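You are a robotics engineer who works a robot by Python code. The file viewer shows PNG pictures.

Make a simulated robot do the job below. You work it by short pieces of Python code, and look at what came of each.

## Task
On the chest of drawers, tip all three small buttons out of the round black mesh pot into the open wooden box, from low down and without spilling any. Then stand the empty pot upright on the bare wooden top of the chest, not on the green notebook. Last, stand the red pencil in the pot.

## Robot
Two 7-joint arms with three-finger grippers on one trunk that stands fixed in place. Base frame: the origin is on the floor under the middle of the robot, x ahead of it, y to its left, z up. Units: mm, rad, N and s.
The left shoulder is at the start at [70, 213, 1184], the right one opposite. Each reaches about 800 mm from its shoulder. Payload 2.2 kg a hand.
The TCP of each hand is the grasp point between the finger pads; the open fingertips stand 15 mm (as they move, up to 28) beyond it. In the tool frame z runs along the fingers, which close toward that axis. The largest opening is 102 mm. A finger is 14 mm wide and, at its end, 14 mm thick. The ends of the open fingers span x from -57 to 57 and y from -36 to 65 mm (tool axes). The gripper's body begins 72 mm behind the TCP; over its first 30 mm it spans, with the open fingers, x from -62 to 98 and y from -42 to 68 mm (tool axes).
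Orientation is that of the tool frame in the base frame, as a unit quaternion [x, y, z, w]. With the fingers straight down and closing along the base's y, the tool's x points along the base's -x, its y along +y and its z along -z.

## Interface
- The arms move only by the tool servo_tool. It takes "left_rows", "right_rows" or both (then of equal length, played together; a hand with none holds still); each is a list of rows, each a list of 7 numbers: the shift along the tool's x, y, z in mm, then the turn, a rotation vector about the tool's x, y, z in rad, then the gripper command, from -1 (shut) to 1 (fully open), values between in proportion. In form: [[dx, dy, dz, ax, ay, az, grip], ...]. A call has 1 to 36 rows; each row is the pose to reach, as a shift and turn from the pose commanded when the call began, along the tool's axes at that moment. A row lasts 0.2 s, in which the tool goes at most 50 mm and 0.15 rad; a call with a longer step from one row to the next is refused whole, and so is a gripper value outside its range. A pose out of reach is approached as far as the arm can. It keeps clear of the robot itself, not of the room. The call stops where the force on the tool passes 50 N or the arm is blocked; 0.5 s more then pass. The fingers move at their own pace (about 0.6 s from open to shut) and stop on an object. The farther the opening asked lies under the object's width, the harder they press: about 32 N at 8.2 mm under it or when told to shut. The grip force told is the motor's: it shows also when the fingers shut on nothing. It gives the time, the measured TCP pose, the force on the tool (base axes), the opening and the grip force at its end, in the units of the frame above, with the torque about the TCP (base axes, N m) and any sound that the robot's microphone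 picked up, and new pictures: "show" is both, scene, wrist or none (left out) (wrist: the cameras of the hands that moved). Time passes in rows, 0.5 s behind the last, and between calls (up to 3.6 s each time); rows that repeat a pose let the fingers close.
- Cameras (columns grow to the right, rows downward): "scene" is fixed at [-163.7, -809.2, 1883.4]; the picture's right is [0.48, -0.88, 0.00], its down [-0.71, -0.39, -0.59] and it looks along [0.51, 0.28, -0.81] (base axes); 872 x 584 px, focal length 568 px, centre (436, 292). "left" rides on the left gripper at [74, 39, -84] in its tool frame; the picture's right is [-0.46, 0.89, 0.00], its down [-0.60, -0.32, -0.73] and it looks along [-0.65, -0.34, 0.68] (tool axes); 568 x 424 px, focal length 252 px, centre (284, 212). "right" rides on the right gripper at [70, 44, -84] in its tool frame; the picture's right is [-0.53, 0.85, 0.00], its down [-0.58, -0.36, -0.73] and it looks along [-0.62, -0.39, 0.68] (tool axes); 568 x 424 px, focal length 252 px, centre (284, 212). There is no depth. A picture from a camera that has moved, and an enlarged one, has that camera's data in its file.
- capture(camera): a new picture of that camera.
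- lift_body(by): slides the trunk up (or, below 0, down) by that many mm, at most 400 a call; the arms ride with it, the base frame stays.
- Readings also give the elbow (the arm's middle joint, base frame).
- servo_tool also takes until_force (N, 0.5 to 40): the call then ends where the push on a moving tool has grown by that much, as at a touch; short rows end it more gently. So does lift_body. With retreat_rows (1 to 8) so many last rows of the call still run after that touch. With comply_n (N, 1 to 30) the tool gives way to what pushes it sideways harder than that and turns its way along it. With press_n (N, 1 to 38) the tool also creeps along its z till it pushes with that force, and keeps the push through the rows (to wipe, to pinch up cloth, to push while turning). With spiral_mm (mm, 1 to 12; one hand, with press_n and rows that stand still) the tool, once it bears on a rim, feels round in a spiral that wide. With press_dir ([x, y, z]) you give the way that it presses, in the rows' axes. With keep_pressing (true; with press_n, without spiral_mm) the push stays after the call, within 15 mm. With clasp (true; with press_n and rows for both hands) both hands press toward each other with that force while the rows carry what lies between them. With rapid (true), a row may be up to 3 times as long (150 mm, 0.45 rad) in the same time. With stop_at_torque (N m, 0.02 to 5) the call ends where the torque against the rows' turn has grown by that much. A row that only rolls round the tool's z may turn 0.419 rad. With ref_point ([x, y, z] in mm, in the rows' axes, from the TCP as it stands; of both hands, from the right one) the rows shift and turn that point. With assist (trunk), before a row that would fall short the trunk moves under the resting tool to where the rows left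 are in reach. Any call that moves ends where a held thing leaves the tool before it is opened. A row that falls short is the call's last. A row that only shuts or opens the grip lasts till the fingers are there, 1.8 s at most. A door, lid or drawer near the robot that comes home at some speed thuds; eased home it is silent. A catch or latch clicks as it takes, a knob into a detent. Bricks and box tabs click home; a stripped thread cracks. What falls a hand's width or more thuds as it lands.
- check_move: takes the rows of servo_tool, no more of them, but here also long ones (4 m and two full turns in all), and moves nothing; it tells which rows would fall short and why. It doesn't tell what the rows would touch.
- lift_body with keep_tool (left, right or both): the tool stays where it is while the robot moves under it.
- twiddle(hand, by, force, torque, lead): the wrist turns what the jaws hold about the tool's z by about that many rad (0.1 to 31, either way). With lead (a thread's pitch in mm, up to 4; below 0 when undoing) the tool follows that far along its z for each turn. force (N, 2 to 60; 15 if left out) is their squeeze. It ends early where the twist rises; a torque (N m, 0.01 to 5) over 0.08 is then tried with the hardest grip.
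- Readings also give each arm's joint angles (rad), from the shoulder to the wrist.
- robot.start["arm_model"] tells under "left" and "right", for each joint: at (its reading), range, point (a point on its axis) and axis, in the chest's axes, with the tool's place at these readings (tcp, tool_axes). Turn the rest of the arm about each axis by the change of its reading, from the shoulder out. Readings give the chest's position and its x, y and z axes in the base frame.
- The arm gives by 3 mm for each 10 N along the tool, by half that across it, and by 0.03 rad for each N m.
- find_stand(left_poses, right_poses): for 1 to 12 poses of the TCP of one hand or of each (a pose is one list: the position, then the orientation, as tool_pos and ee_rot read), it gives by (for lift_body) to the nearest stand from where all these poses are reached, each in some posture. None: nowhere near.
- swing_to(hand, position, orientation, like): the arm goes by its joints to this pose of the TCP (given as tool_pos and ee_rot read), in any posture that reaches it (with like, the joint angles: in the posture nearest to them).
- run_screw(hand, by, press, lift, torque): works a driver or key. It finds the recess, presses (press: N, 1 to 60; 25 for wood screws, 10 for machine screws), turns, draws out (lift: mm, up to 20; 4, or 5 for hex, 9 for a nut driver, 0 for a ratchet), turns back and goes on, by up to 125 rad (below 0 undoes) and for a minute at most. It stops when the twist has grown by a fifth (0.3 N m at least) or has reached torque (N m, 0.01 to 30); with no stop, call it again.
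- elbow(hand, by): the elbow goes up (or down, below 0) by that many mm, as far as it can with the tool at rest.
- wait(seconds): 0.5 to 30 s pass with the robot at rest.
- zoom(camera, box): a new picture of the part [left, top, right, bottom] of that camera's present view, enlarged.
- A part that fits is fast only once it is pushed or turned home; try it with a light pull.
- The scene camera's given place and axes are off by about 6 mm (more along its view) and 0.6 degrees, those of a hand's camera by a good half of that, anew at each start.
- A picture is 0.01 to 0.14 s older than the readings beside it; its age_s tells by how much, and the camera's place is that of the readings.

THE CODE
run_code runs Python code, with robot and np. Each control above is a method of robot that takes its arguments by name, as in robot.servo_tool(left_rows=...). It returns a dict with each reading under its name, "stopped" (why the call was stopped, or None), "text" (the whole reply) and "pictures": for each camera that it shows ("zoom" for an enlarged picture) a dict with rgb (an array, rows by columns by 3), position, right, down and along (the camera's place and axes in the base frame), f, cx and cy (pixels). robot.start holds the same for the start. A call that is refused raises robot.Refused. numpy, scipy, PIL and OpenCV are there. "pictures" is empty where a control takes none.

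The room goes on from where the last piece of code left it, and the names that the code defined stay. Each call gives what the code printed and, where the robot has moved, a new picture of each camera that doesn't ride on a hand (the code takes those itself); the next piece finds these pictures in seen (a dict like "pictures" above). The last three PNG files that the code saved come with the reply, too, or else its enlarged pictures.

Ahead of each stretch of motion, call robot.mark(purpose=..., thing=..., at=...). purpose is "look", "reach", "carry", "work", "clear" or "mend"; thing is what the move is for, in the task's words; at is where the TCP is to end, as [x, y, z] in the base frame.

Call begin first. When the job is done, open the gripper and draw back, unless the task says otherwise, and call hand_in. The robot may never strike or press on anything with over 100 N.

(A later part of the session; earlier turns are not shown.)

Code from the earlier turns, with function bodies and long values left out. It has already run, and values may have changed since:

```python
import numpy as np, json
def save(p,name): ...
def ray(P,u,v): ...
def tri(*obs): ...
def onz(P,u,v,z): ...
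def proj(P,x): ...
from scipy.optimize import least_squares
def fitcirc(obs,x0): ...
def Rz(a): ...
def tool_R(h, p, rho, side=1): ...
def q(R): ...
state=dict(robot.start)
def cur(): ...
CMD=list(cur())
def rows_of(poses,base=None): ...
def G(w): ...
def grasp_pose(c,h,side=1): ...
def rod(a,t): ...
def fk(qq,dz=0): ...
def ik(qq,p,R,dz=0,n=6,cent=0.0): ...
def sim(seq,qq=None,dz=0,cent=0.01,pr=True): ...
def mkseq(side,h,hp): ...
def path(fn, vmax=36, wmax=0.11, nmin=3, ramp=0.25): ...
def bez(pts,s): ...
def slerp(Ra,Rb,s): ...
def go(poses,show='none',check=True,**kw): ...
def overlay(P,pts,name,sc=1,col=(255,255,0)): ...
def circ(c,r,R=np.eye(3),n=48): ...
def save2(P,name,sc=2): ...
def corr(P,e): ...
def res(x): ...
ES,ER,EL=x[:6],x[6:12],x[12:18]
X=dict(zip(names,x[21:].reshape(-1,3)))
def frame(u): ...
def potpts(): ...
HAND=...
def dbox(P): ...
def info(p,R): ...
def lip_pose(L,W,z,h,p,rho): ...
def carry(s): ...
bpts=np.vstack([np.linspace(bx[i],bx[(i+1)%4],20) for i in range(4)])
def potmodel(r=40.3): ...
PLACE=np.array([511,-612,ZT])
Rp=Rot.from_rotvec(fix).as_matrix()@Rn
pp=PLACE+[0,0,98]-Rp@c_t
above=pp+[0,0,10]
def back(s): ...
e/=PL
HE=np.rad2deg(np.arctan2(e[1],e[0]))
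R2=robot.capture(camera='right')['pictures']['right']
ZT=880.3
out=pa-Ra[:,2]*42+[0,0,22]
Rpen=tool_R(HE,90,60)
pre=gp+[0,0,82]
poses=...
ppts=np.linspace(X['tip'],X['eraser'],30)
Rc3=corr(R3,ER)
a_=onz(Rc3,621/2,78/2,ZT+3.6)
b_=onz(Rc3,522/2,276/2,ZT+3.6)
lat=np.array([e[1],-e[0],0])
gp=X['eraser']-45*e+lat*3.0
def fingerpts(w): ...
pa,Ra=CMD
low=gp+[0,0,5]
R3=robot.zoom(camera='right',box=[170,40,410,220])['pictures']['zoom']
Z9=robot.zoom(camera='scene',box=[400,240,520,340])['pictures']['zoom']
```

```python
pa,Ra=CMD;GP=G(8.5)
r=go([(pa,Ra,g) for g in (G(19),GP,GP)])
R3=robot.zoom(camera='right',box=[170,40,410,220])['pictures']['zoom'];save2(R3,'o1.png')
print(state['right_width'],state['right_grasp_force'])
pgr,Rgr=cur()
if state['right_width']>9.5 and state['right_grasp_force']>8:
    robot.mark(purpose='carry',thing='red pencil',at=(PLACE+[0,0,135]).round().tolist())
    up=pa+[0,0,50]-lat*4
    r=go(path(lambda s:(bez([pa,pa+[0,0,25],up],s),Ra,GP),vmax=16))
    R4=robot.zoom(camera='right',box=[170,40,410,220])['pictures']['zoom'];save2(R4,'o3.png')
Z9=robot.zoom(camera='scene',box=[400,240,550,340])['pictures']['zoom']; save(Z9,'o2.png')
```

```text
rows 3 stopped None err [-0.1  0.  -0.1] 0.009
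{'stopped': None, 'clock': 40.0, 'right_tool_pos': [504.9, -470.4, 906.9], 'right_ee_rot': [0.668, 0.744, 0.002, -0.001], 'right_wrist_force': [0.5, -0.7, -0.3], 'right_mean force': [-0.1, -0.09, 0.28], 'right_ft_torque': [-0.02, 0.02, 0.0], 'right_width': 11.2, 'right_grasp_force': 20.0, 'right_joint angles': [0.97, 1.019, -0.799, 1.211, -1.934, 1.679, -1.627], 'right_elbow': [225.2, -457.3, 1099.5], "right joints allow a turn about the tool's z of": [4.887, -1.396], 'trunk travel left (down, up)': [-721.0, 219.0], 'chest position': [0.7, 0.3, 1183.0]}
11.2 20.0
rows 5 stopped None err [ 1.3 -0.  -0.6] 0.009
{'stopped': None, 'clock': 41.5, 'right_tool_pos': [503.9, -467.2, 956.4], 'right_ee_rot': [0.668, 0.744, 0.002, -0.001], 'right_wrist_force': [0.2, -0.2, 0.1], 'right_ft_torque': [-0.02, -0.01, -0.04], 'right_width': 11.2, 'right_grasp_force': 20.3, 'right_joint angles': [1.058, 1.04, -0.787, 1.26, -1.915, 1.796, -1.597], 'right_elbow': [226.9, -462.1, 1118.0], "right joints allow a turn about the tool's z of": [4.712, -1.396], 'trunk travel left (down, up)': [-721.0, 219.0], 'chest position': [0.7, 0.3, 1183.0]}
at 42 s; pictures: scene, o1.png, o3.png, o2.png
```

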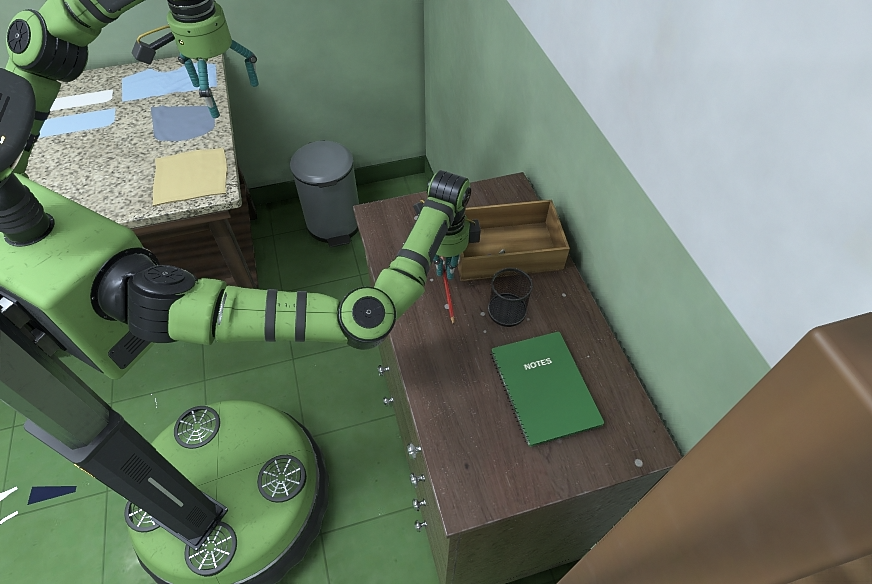

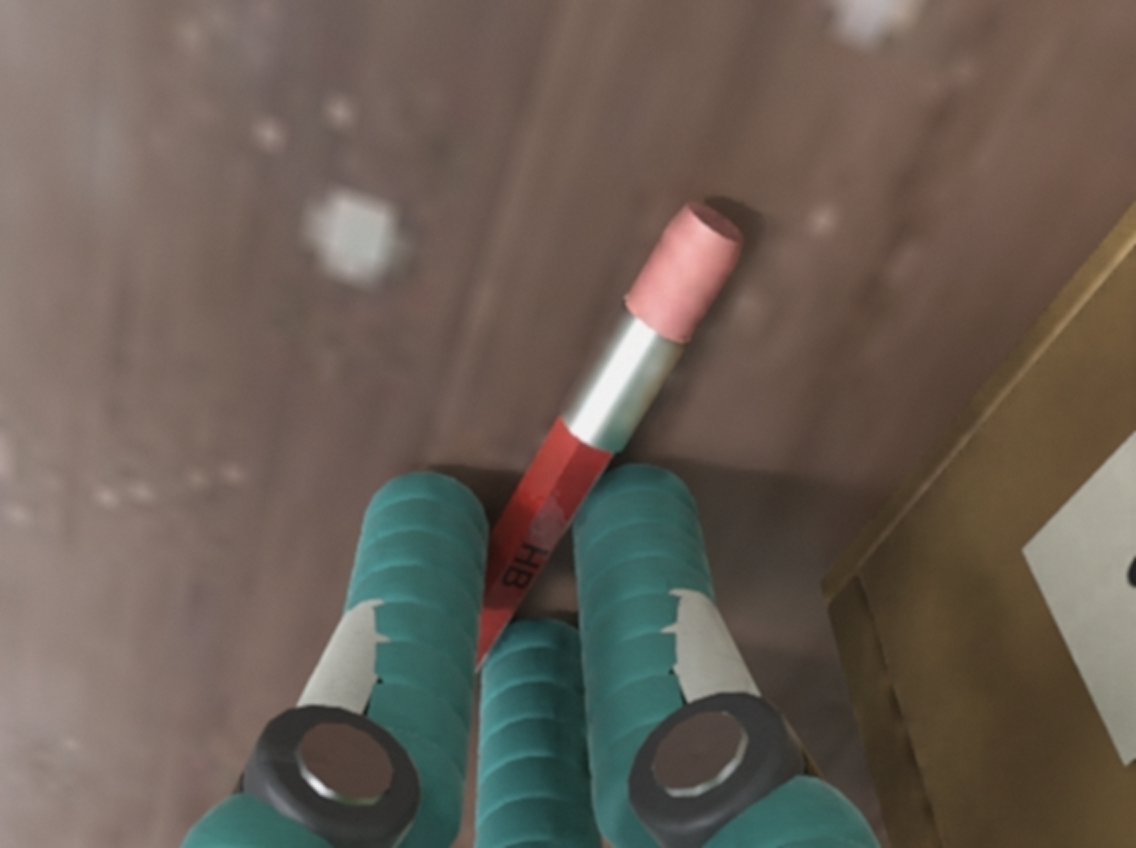

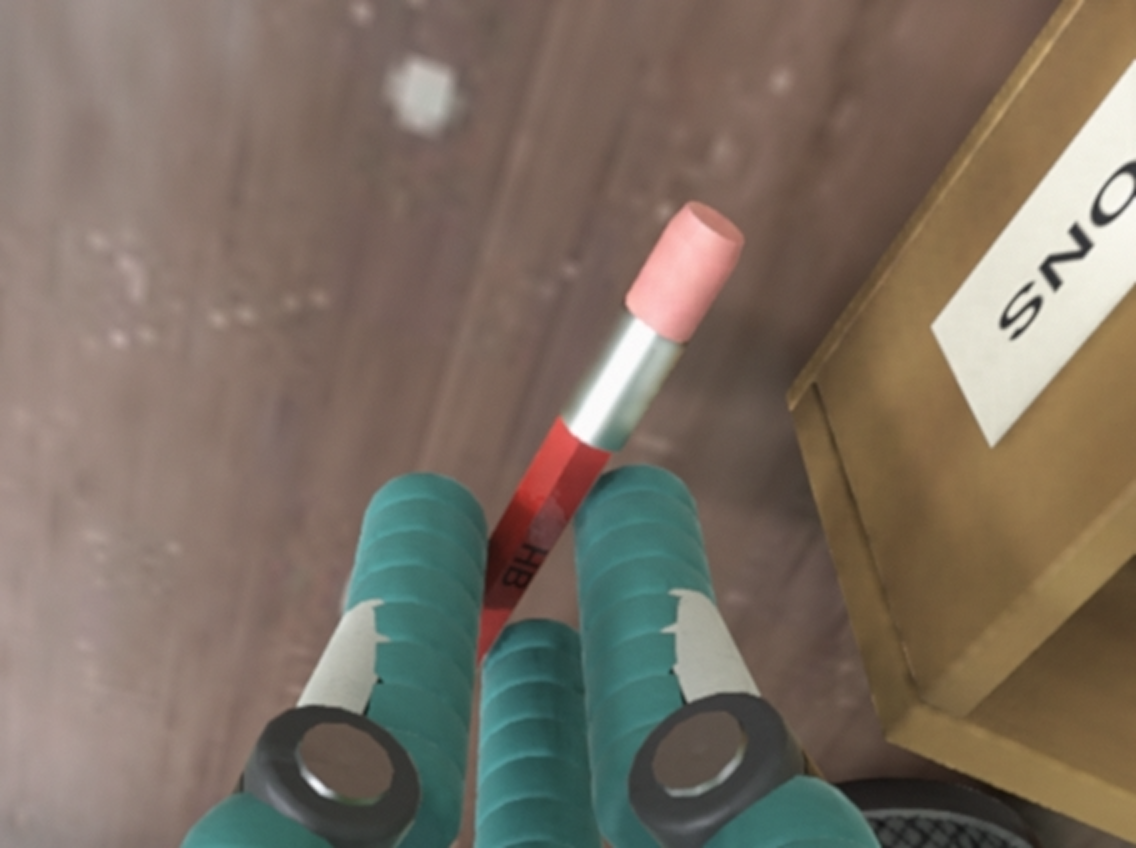

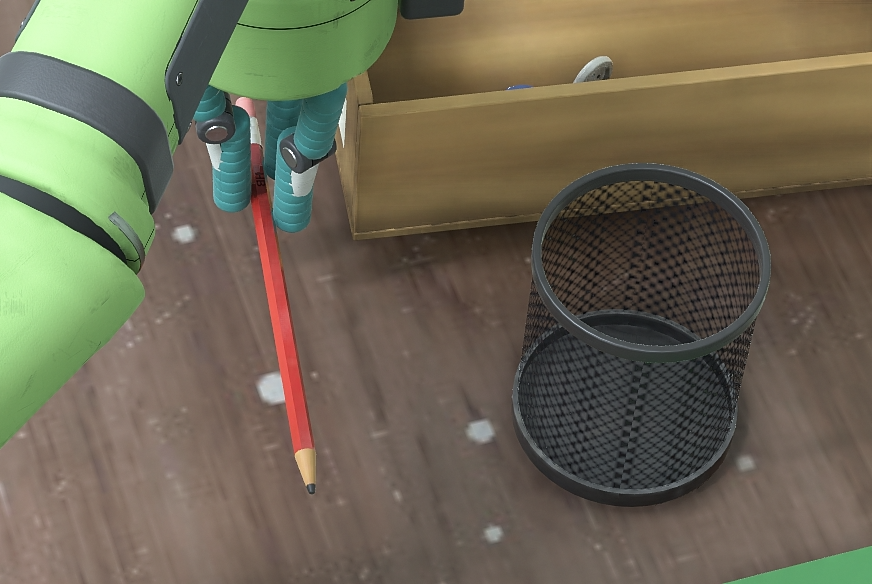

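```python
Sc=corr(Z9,ES)
rp=np.array([onz(Sc,u,v,ZT+98) for u,v in [(536,250),(642,167),(766,266),(660,349),(570,193),(730,200),(735,325),(572,316)]])
f_=least_squares(lambda c:np.hypot(*(rp[:,:2]-c[:2]).T)-c[2],[511,-612,39]);print(f_.x,f_.fun.round(1))
PC=np.r_[f_.x[:2],ZT]
tip0=X['tip'].copy();tip0[2]=ZT+3.6;er0=X['eraser'].copy();er0[2]=ZT+3.6
tip_t=Rgr.T@(tip0-pgr);er_t=Rgr.T@(er0-pgr)
p,R=cur();print(proj(Sc,p+R@tip_t),tip_t)
HI=14;hv=Rz(HI)@[1,0,0];Rin=tool_R(HI,22,60)
tip_over=PC+hv*6+[0,0,98+20];tip_end=PC-hv*14+[0,0,5]
pa,Ra=CMD;p_over=tip_over-Rin@tip_t;p_end=tip_end-Rin@tip_t
def pc_(s): return bez([pa,pa+[-8,0,110],p_over+[-10,50,15],p_over],s),slerp(Ra,Rin,np.clip((s-.03)/.97,0,1)),GP
poses=path(pc_,vmax=28,wmax=0.11)
potc=np.vstack([circ(PC+[0,0,z],40) for z in np.linspace(0,98,15)])
from scipy.spatial.distance import cdist
pen=np.linspace(tip_t,er_t,40);HB=np.vstack([HAND[HAND[:,2]<=-72],fingerpts(12)])
def pinfo(p_,R_): return (p_.round(),(p_+R_@tip_t).round(),'pen-pot',cdist(p_+pen@R_.T,potc).min().round(),'hand-pot',cdist(p_+HB@R_.T,potc).min().round(),'box',round(dbox(p_+np.vstack([HB,pen])@R_.T)))
for p_,R_,g in poses+[(p_end,Rin,0)]: print(*pinfo(p_,R_))
sim(poses[::2]+[(p_end,Rin,0)])
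print(robot.check_move(right_rows=rows_of(poses+[(p_end,Rin,GP)]))['text'])
```

```text
[ 510.71995719 -611.0643183    38.7394136 ] [ 0.8  0.5  0.3  0.1 -0.7 -0.5  0.  -0.5]
[313.50383618 488.07119926] [ -62.45357508 -113.87455943   22.55355947]
[ 502. -467.  960.] [ 397. -542.  937.] pen-pot 84.0 hand-pot 74.0 box 23
[ 502. -468.  971.] [ 396. -542.  946.] pen-pot 84.0 hand-pot 77.0 box 23
[ 502. -469.  987.] [ 396. -541.  954.] pen-pot 84.0 hand-pot 78.0 box 21
[ 502. -474. 1009.] [ 398. -541.  965.] pen-pot 81.0 hand-pot 80.0 box 33
[ 504. -482. 1032.] [ 403. -544.  976.] pen-pot 76.0 hand-pot 77.0 box 55
[ 508. -492. 1053.] [ 410. -549.  985.] pen-pot 70.0 hand-pot 78.0 box 75
[ 512. -504. 1072.] [ 419. -555.  993.] pen-pot 64.0 hand-pot 83.0 box 92
[ 517. -518. 1089.] [ 431. -562.  999.] pen-pot 56.0 hand-pot 89.0 box 108
[ 522. -532. 1103.] [ 443. -570. 1004.] pen-pot 47.0 hand-pot 98.0 box 117
[ 527. -548. 1114.] [ 457. -578. 1007.] pen-pot 36.0 hand-pot 106.0 box 121
[ 532. -563. 1122.] [ 472. -587. 1008.] pen-pot 30.0 hand-pot 113.0 box 121
[ 537. -578. 1127.] [ 487. -595. 1007.] pen-pot 31.0 hand-pot 119.0 box 117
[ 541. -591. 1129.] [ 500. -602. 1004.] pen-pot 37.0 hand-pot 121.0 box 111
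[ 543. -599. 1129.] [ 509. -606. 1001.] pen-pot 42.0 hand-pot 122.0 box 105
[ 544. -604. 1128.] [ 515. -609.  999.] pen-pot 41.0 hand-pot 122.0 box 102
[ 544. -606. 1127.] [ 517. -610.  998.] pen-pot 39.0 hand-pot 122.0 box 101
[ 525. -611. 1014.] [ 497. -614.  885.] pen-pot 15.0 hand-pot 10.0 box 71
[ 1.07  1.05 -0.79  1.27 -1.91  1.8  -1.6 ] 0.0 0.0 elbow [ 228. -464. 1120.] wrist [ 502. -468. 1174.]
[ 1.08  1.11 -0.76  1.32 -1.85  1.78 -1.57] 0.0 0.0 elbow [ 216. -474. 1129.] wrist [ 486. -478. 1200.]
[ 1.08  1.22 -0.7   1.38 -1.72  1.68 -1.54] 0.0 0.0 elbow [ 188. -490. 1146.] wrist [ 452. -505. 1238.]
[ 1.07  1.31 -0.64  1.37 -1.61  1.53 -1.56] 0.0 0.0 elbow [ 164. -500. 1159.] wrist [ 421. -540. 1262.]
[ 1.03  1.38 -0.59  1.31 -1.47  1.37 -1.62] 0.0 0.0 elbow [ 145. -506. 1166.] wrist [ 395. -578. 1269.]
[ 0.94  1.44 -0.55  1.23 -1.3   1.17 -1.72] 0.0 0.0 elbow [ 129. -510. 1171.] wrist [ 375. -613. 1258.]
[ 0.81  1.48 -0.53  1.15 -1.04  0.96 -1.88] 0.0 0.0 elbow [ 118. -512. 1173.] wrist [ 360. -641. 1231.]
[ 0.71  1.5  -0.52  1.11 -0.84  0.85 -2.  ] 0.0 0.0 elbow [ 113. -513. 1172.] wrist [ 353. -652. 1210.]
[ 0.38  1.53 -0.65  1.1  -0.21  0.68 -2.56] 0.0 0.0 elbow [ 103. -514. 1163.] wrist [ 333. -658. 1094.]
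every row is in reach
at 42 s; pictures: scene
```

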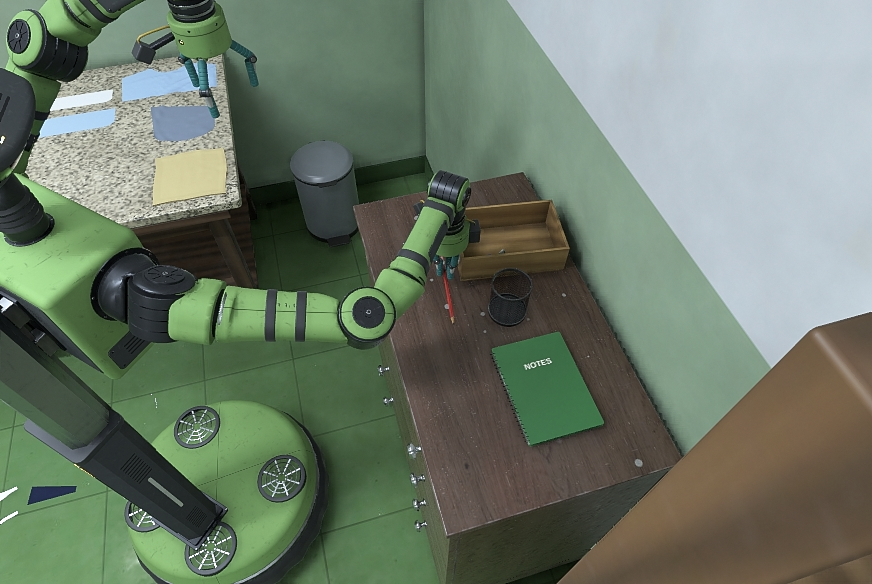

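```python
tip_end=PC-hv*16+[0,0,5];p_end=tip_end-Rin@tip_t
tip_over=PC-hv*14+[0,0,98+18];p_over=tip_over-Rin@tip_t
poses=path(pc_,vmax=28,wmax=0.11)
print([pinfo(p_,R_)[3] for p_,R_,g in poses])
robot.mark(purpose='carry',thing='red pencil',at=p_end.round().tolist())
r=go(poses)
p,R=cur();mp=np.vstack([p+pen@R.T,circ(PC+[0,0,98],39.1),circ(PC,40)])
R3=robot.capture(camera='right')['pictures']['right'];overlay(corr(R3,ER),mp,'o1.png',2)
Z9=robot.zoom(camera='scene',box=[420,180,630,340])['pictures']['zoom']; overlay(corr(Z9,ES),mp,'o2.png',1)
```

```text
[np.float64(84.0), np.float64(84.0), np.float64(84.0), np.float64(82.0), np.float64(77.0), np.float64(72.0), np.float64(67.0), np.float64(61.0), np.float64(53.0), np.float64(43.0), np.float64(33.0), np.float64(27.0), np.float64(26.0), np.float64(28.0), np.float64(31.0), np.float64(32.0)]
rows 16 stopped None err [-0.6 -0.6 -1.2] 0.009
{'stopped': None, 'clock': 45.2, 'right_tool_pos': [524.1, -611.1, 1123.9], 'right_ee_rot': [0.664, 0.496, 0.513, 0.221], 'right_wrist_force': [-0.1, -0.4, 0.2], 'right_ft_torque': [0.02, -0.01, -0.01], 'right_width': 11.2, 'right_grasp_force': 19.8, 'right_joint angles': [0.585, 1.614, -0.565, 1.166, -0.585, 0.773, -2.131], 'right_elbow': [89.8, -514.8, 1193.8], "right joints allow a turn about the tool's z of": [5.934, -0.873], 'trunk travel left (down, up)': [-721.0, 219.0], 'chest position': [0.7, 0.3, 1183.0]}
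at 45 s; pictures: scene, o1.png, o2.png
```

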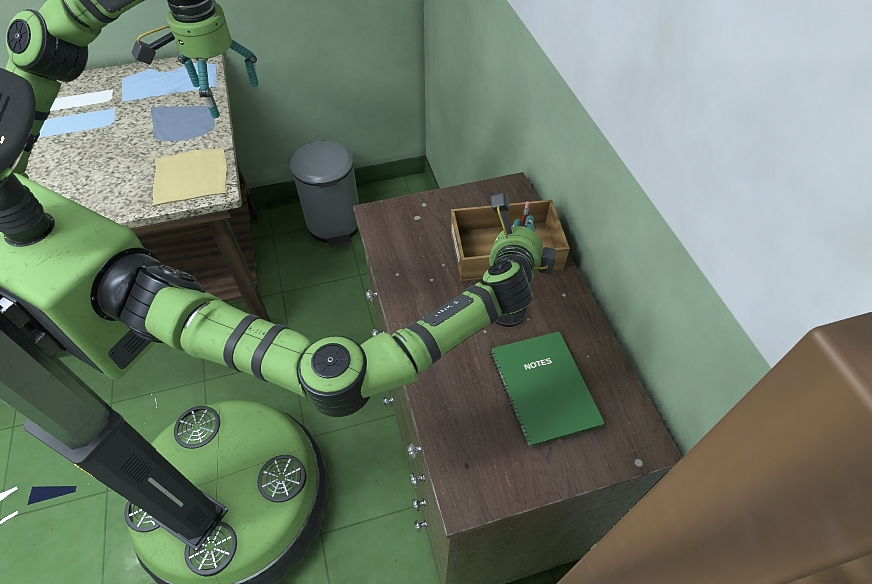

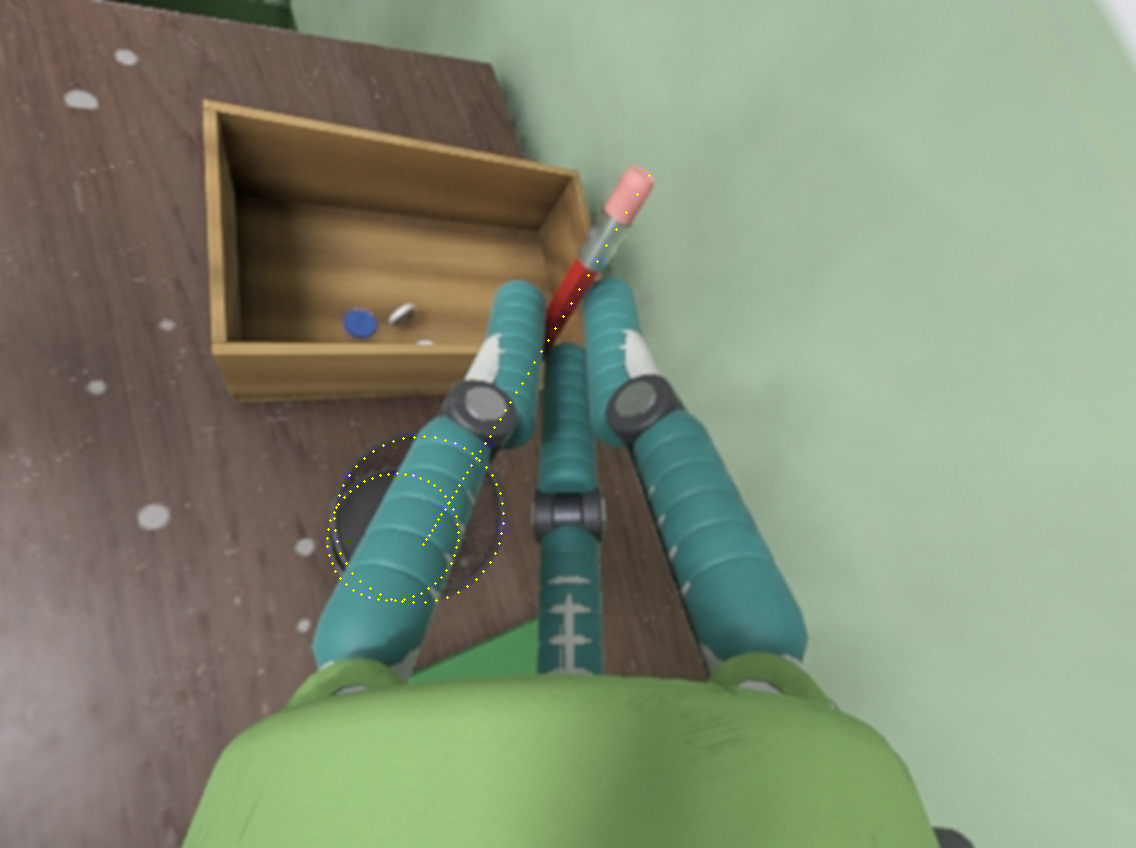

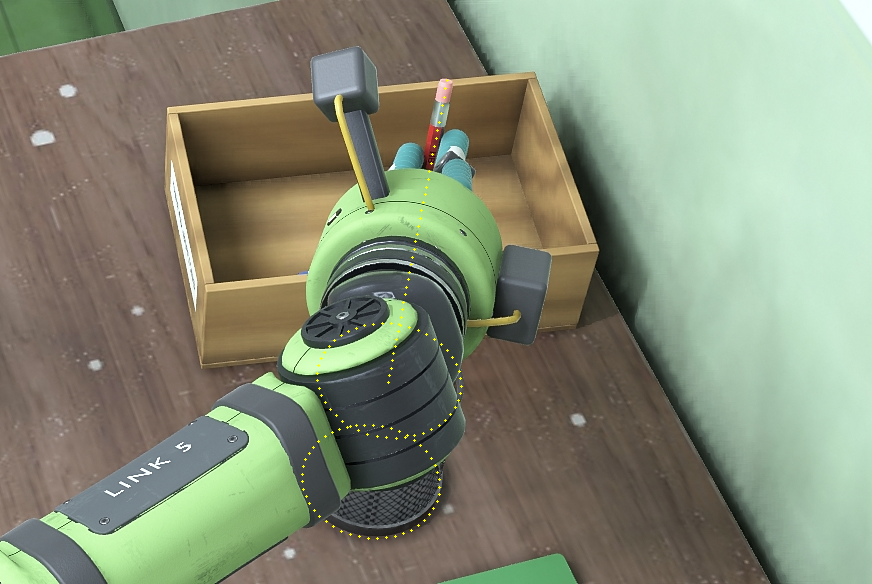

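```python
pa,Ra=CMD;low=p_end+[0,0,6]
r=go(path(lambda s:(pa+(low-pa)*s,Rin,GP),vmax=18))
r=go([(low-[0,0,d],Rin,GP) for d in (2,4,5.5,6.7,7.8,8.8,9.6)],until_force=2)
p,R=cur();print(pinfo(p,R));mp=np.vstack([p+pen@R.T,circ(PC+[0,0,98],39.1),circ(PC,40)])
R3=robot.capture(camera='right')['pictures']['right'];overlay(corr(R3,ER),mp,'o1.png',2)
Z9=robot.zoom(camera='scene',box=[440,220,610,350])['pictures']['zoom']; save(Z9,'o2.png')
ZL3=robot.zoom(camera='left',box=[20,140,180,260])['pictures']['zoom'];overlay(corr(ZL3,EL),mp,'o3.png',2)
```

```text
rows 8 stopped None err [ 1.4 -0.3  0.1] 0.007
{'stopped': None, 'clock': 47.5, 'right_tool_pos': [524.2, -611.3, 1020.2], 'right_ee_rot': [0.664, 0.497, 0.513, 0.22], 'right_wrist_force': [-0.1, -0.2, -0.6], 'right_ft_torque': [0.02, 0.01, -0.02], 'right_width': 11.2, 'right_grasp_force': 19.4, 'right_joint angles': [0.485, 1.548, -0.768, 1.121, -0.187, 0.661, -2.553], 'right_elbow': [100.0, -515.0, 1170.3], "right joints allow a turn about the tool's z of": [5.585, -0.349], 'trunk travel left (down, up)': [-721.0, 219.0], 'chest position': [0.7, 0.3, 1183.0]}
rows 7 stopped stopped in row 7 (right hand): the force on the tool changed by as much as was asked; the commanded pose now lies on the row's line, as far along as the tool got err [-0.8 -1.2  2.4] 0.008
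{'stopped': "stopped in row 7 (right hand): the force on the tool changed by as much as was asked; the commanded pose now lies on the row's line, as far along as the tool got", 'clock': 49.6, 'right_tool_pos': [522.0, -612.2, 1012.9], 'right_ee_rot': [0.664, 0.497, 0.513, 0.221], 'right_wrist_force': [0.0, 0.0, 0.3], 'right_ft_torque': [-0.01, -0.03, 0.0], 'right_width': 11.2, 'right_grasp_force': 19.6, 'right_joint angles': [0.475, 1.539, -0.771, 1.112, -0.164, 0.661, -2.581], 'right_elbow': [102.9, -512.3, 1167.3], "right joints allow a turn about the tool's z of": [5.585, -0.349], 'trunk travel left (down, up)': [-721.0, 219.0], 'chest position': [0.7, 0.3, 1182.9], 'stopped in row 7 (right hand)': "the force on the tool changed by as much as was asked; the commanded pose now lies on the row's line, as far along as the tool got"}
(array([ 522., -612., 1013.]), array([ 494., -616.,  884.]), 'pen-pot', np.float64(17.0), 'hand-pot', np.float64(11.0), 'box', 72)
at 50 s; pictures: scene, o1.png, o2.png, o3.png
```

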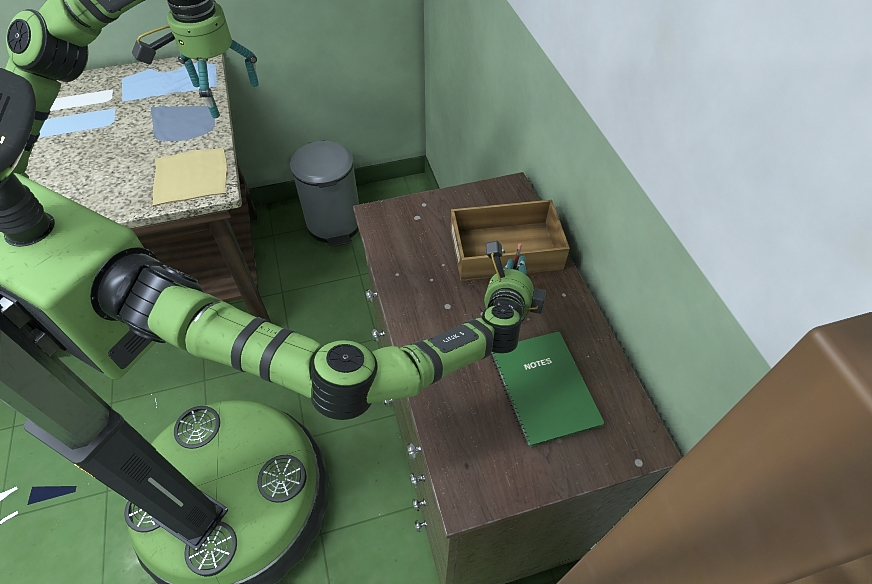

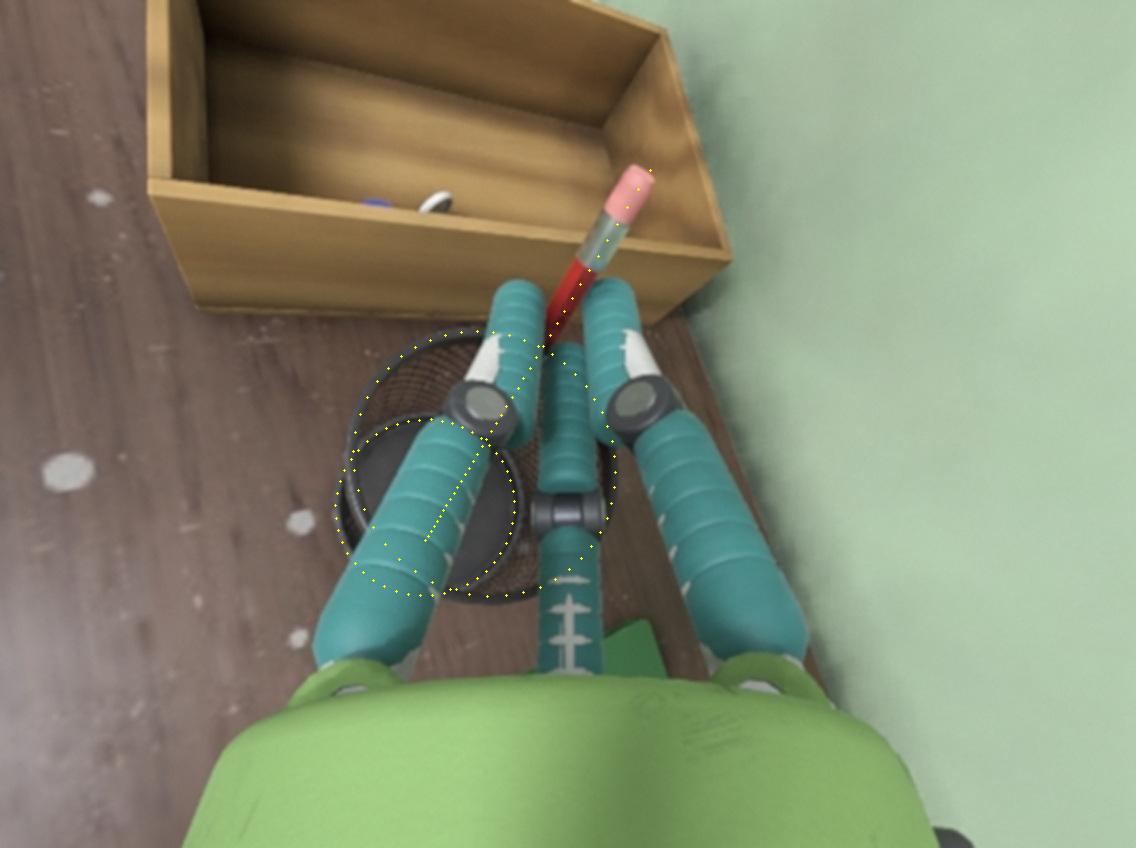

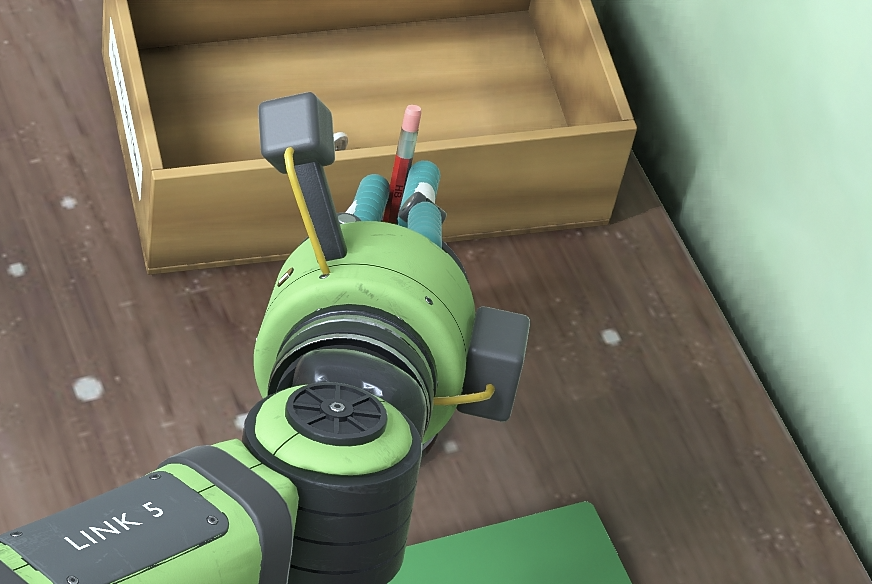

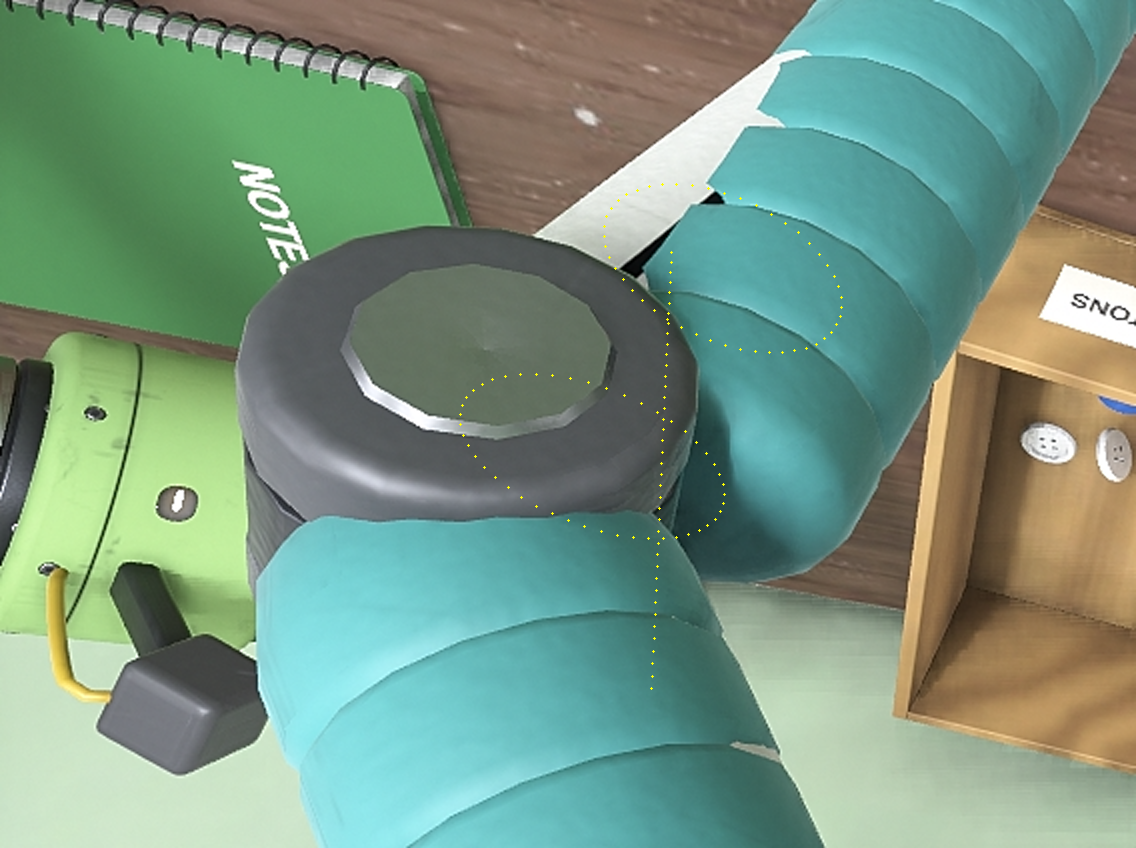

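```python
pa,Ra=CMD;end=np.array([405,-575,1140.])
robot.mark(purpose='clear',thing='red pencil',at=end.tolist())
Re=tool_R(5,35,60)
poses=[(pa,Ra,G(w)) for w in (19,25,25)]+path(lambda s:(bez([pa,pa-Ra[:,2]*80+[0,0,12],end],s),slerp(Ra,Re,s*s),G(25+77*np.clip((s-.3)/.6,0,1))),vmax=26)
r=go(poses)
R3=robot.capture(camera='right')['pictures']['right'];save2(R3,'o1.png')
Z9=robot.zoom(camera='scene',box=[440,200,620,360])['pictures']['zoom']; save(Z9,'o2.png')
```

```text
rows 13 stopped None err [ 1.3  0.6 -1.3] 0.008
{'stopped': None, 'clock': 53.3, 'right_tool_pos': [406.3, -574.4, 1138.7], 'right_ee_rot': [0.746, 0.477, 0.413, 0.213], 'right_wrist_force': [-0.6, -0.6, -0.6], 'right_ft_torque': [0.01, 0.02, 0.02], 'right_width': 99.5, 'right_grasp_force': 0.2, 'right_joint angles': [0.393, 2.327, -0.956, 1.745, 0.239, 0.524, -2.475], 'right_elbow': [14.3, -448.8, 1366.4], "right joints allow a turn about the tool's z of": [5.934, -1.396], 'trunk travel left (down, up)': [-721.0, 219.0], 'chest position': [0.6, 0.2, 1183.0]}
at 53 s; pictures: scene, o1.png, o2.png
```

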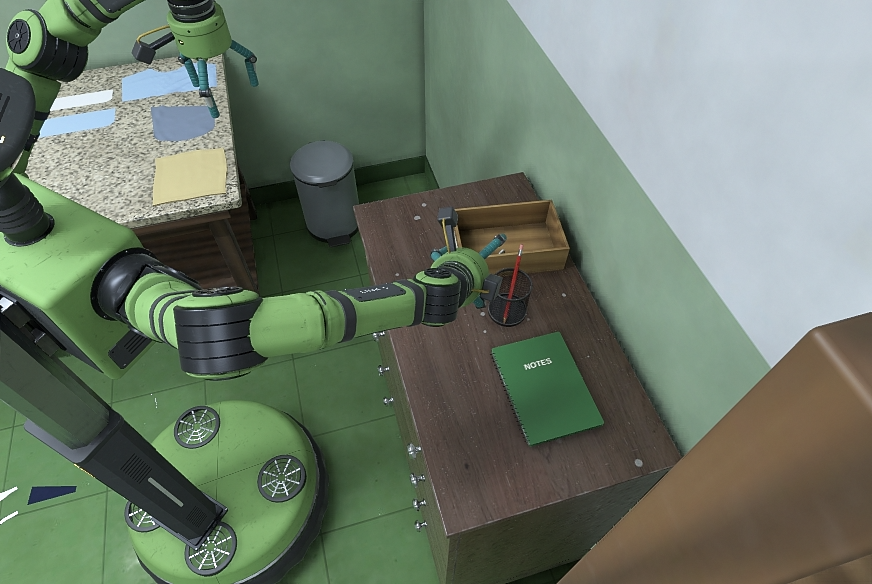

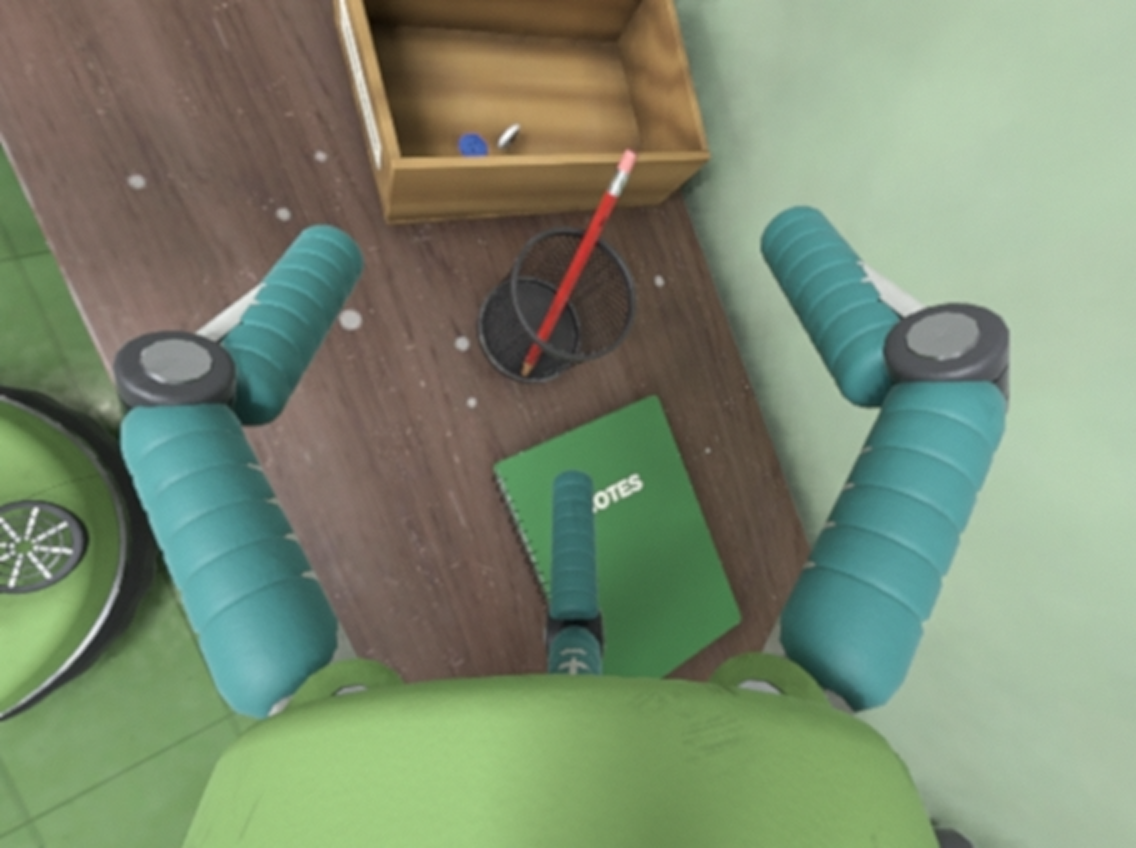

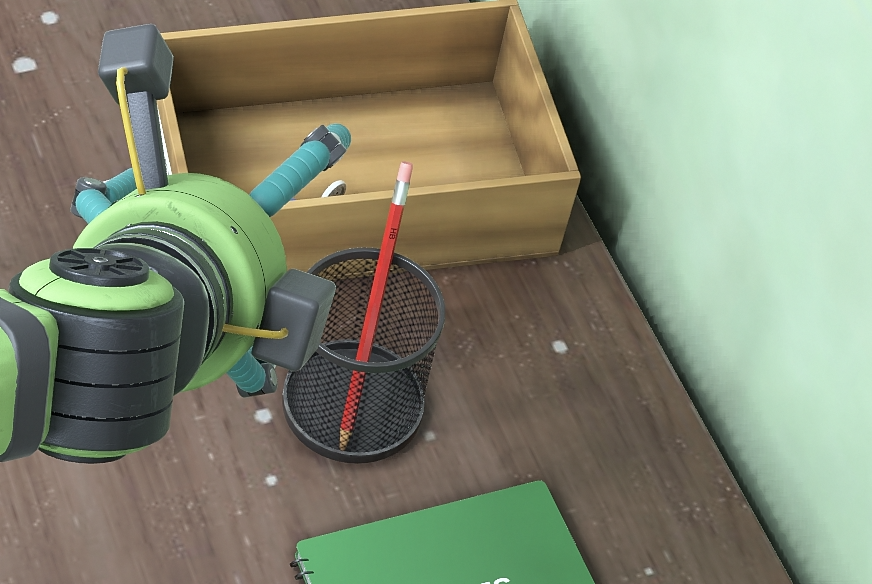

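```python
ZL3=robot.zoom(camera='left',box=[110,160,250,265])['pictures']['zoom'];save2(ZL3,'o3.png')
```

```text
at 53 s; pictures: o3.png
```

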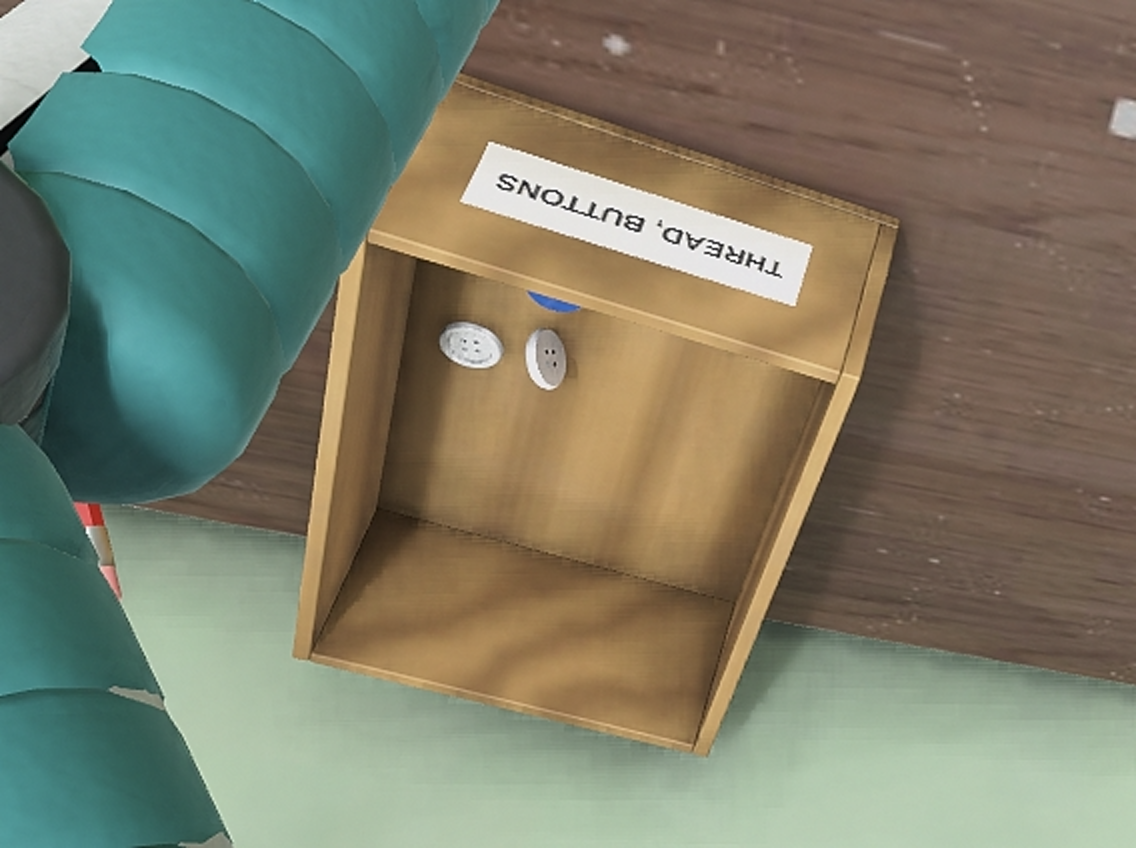

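Request:
hand_in()

```text
Handed in.
```

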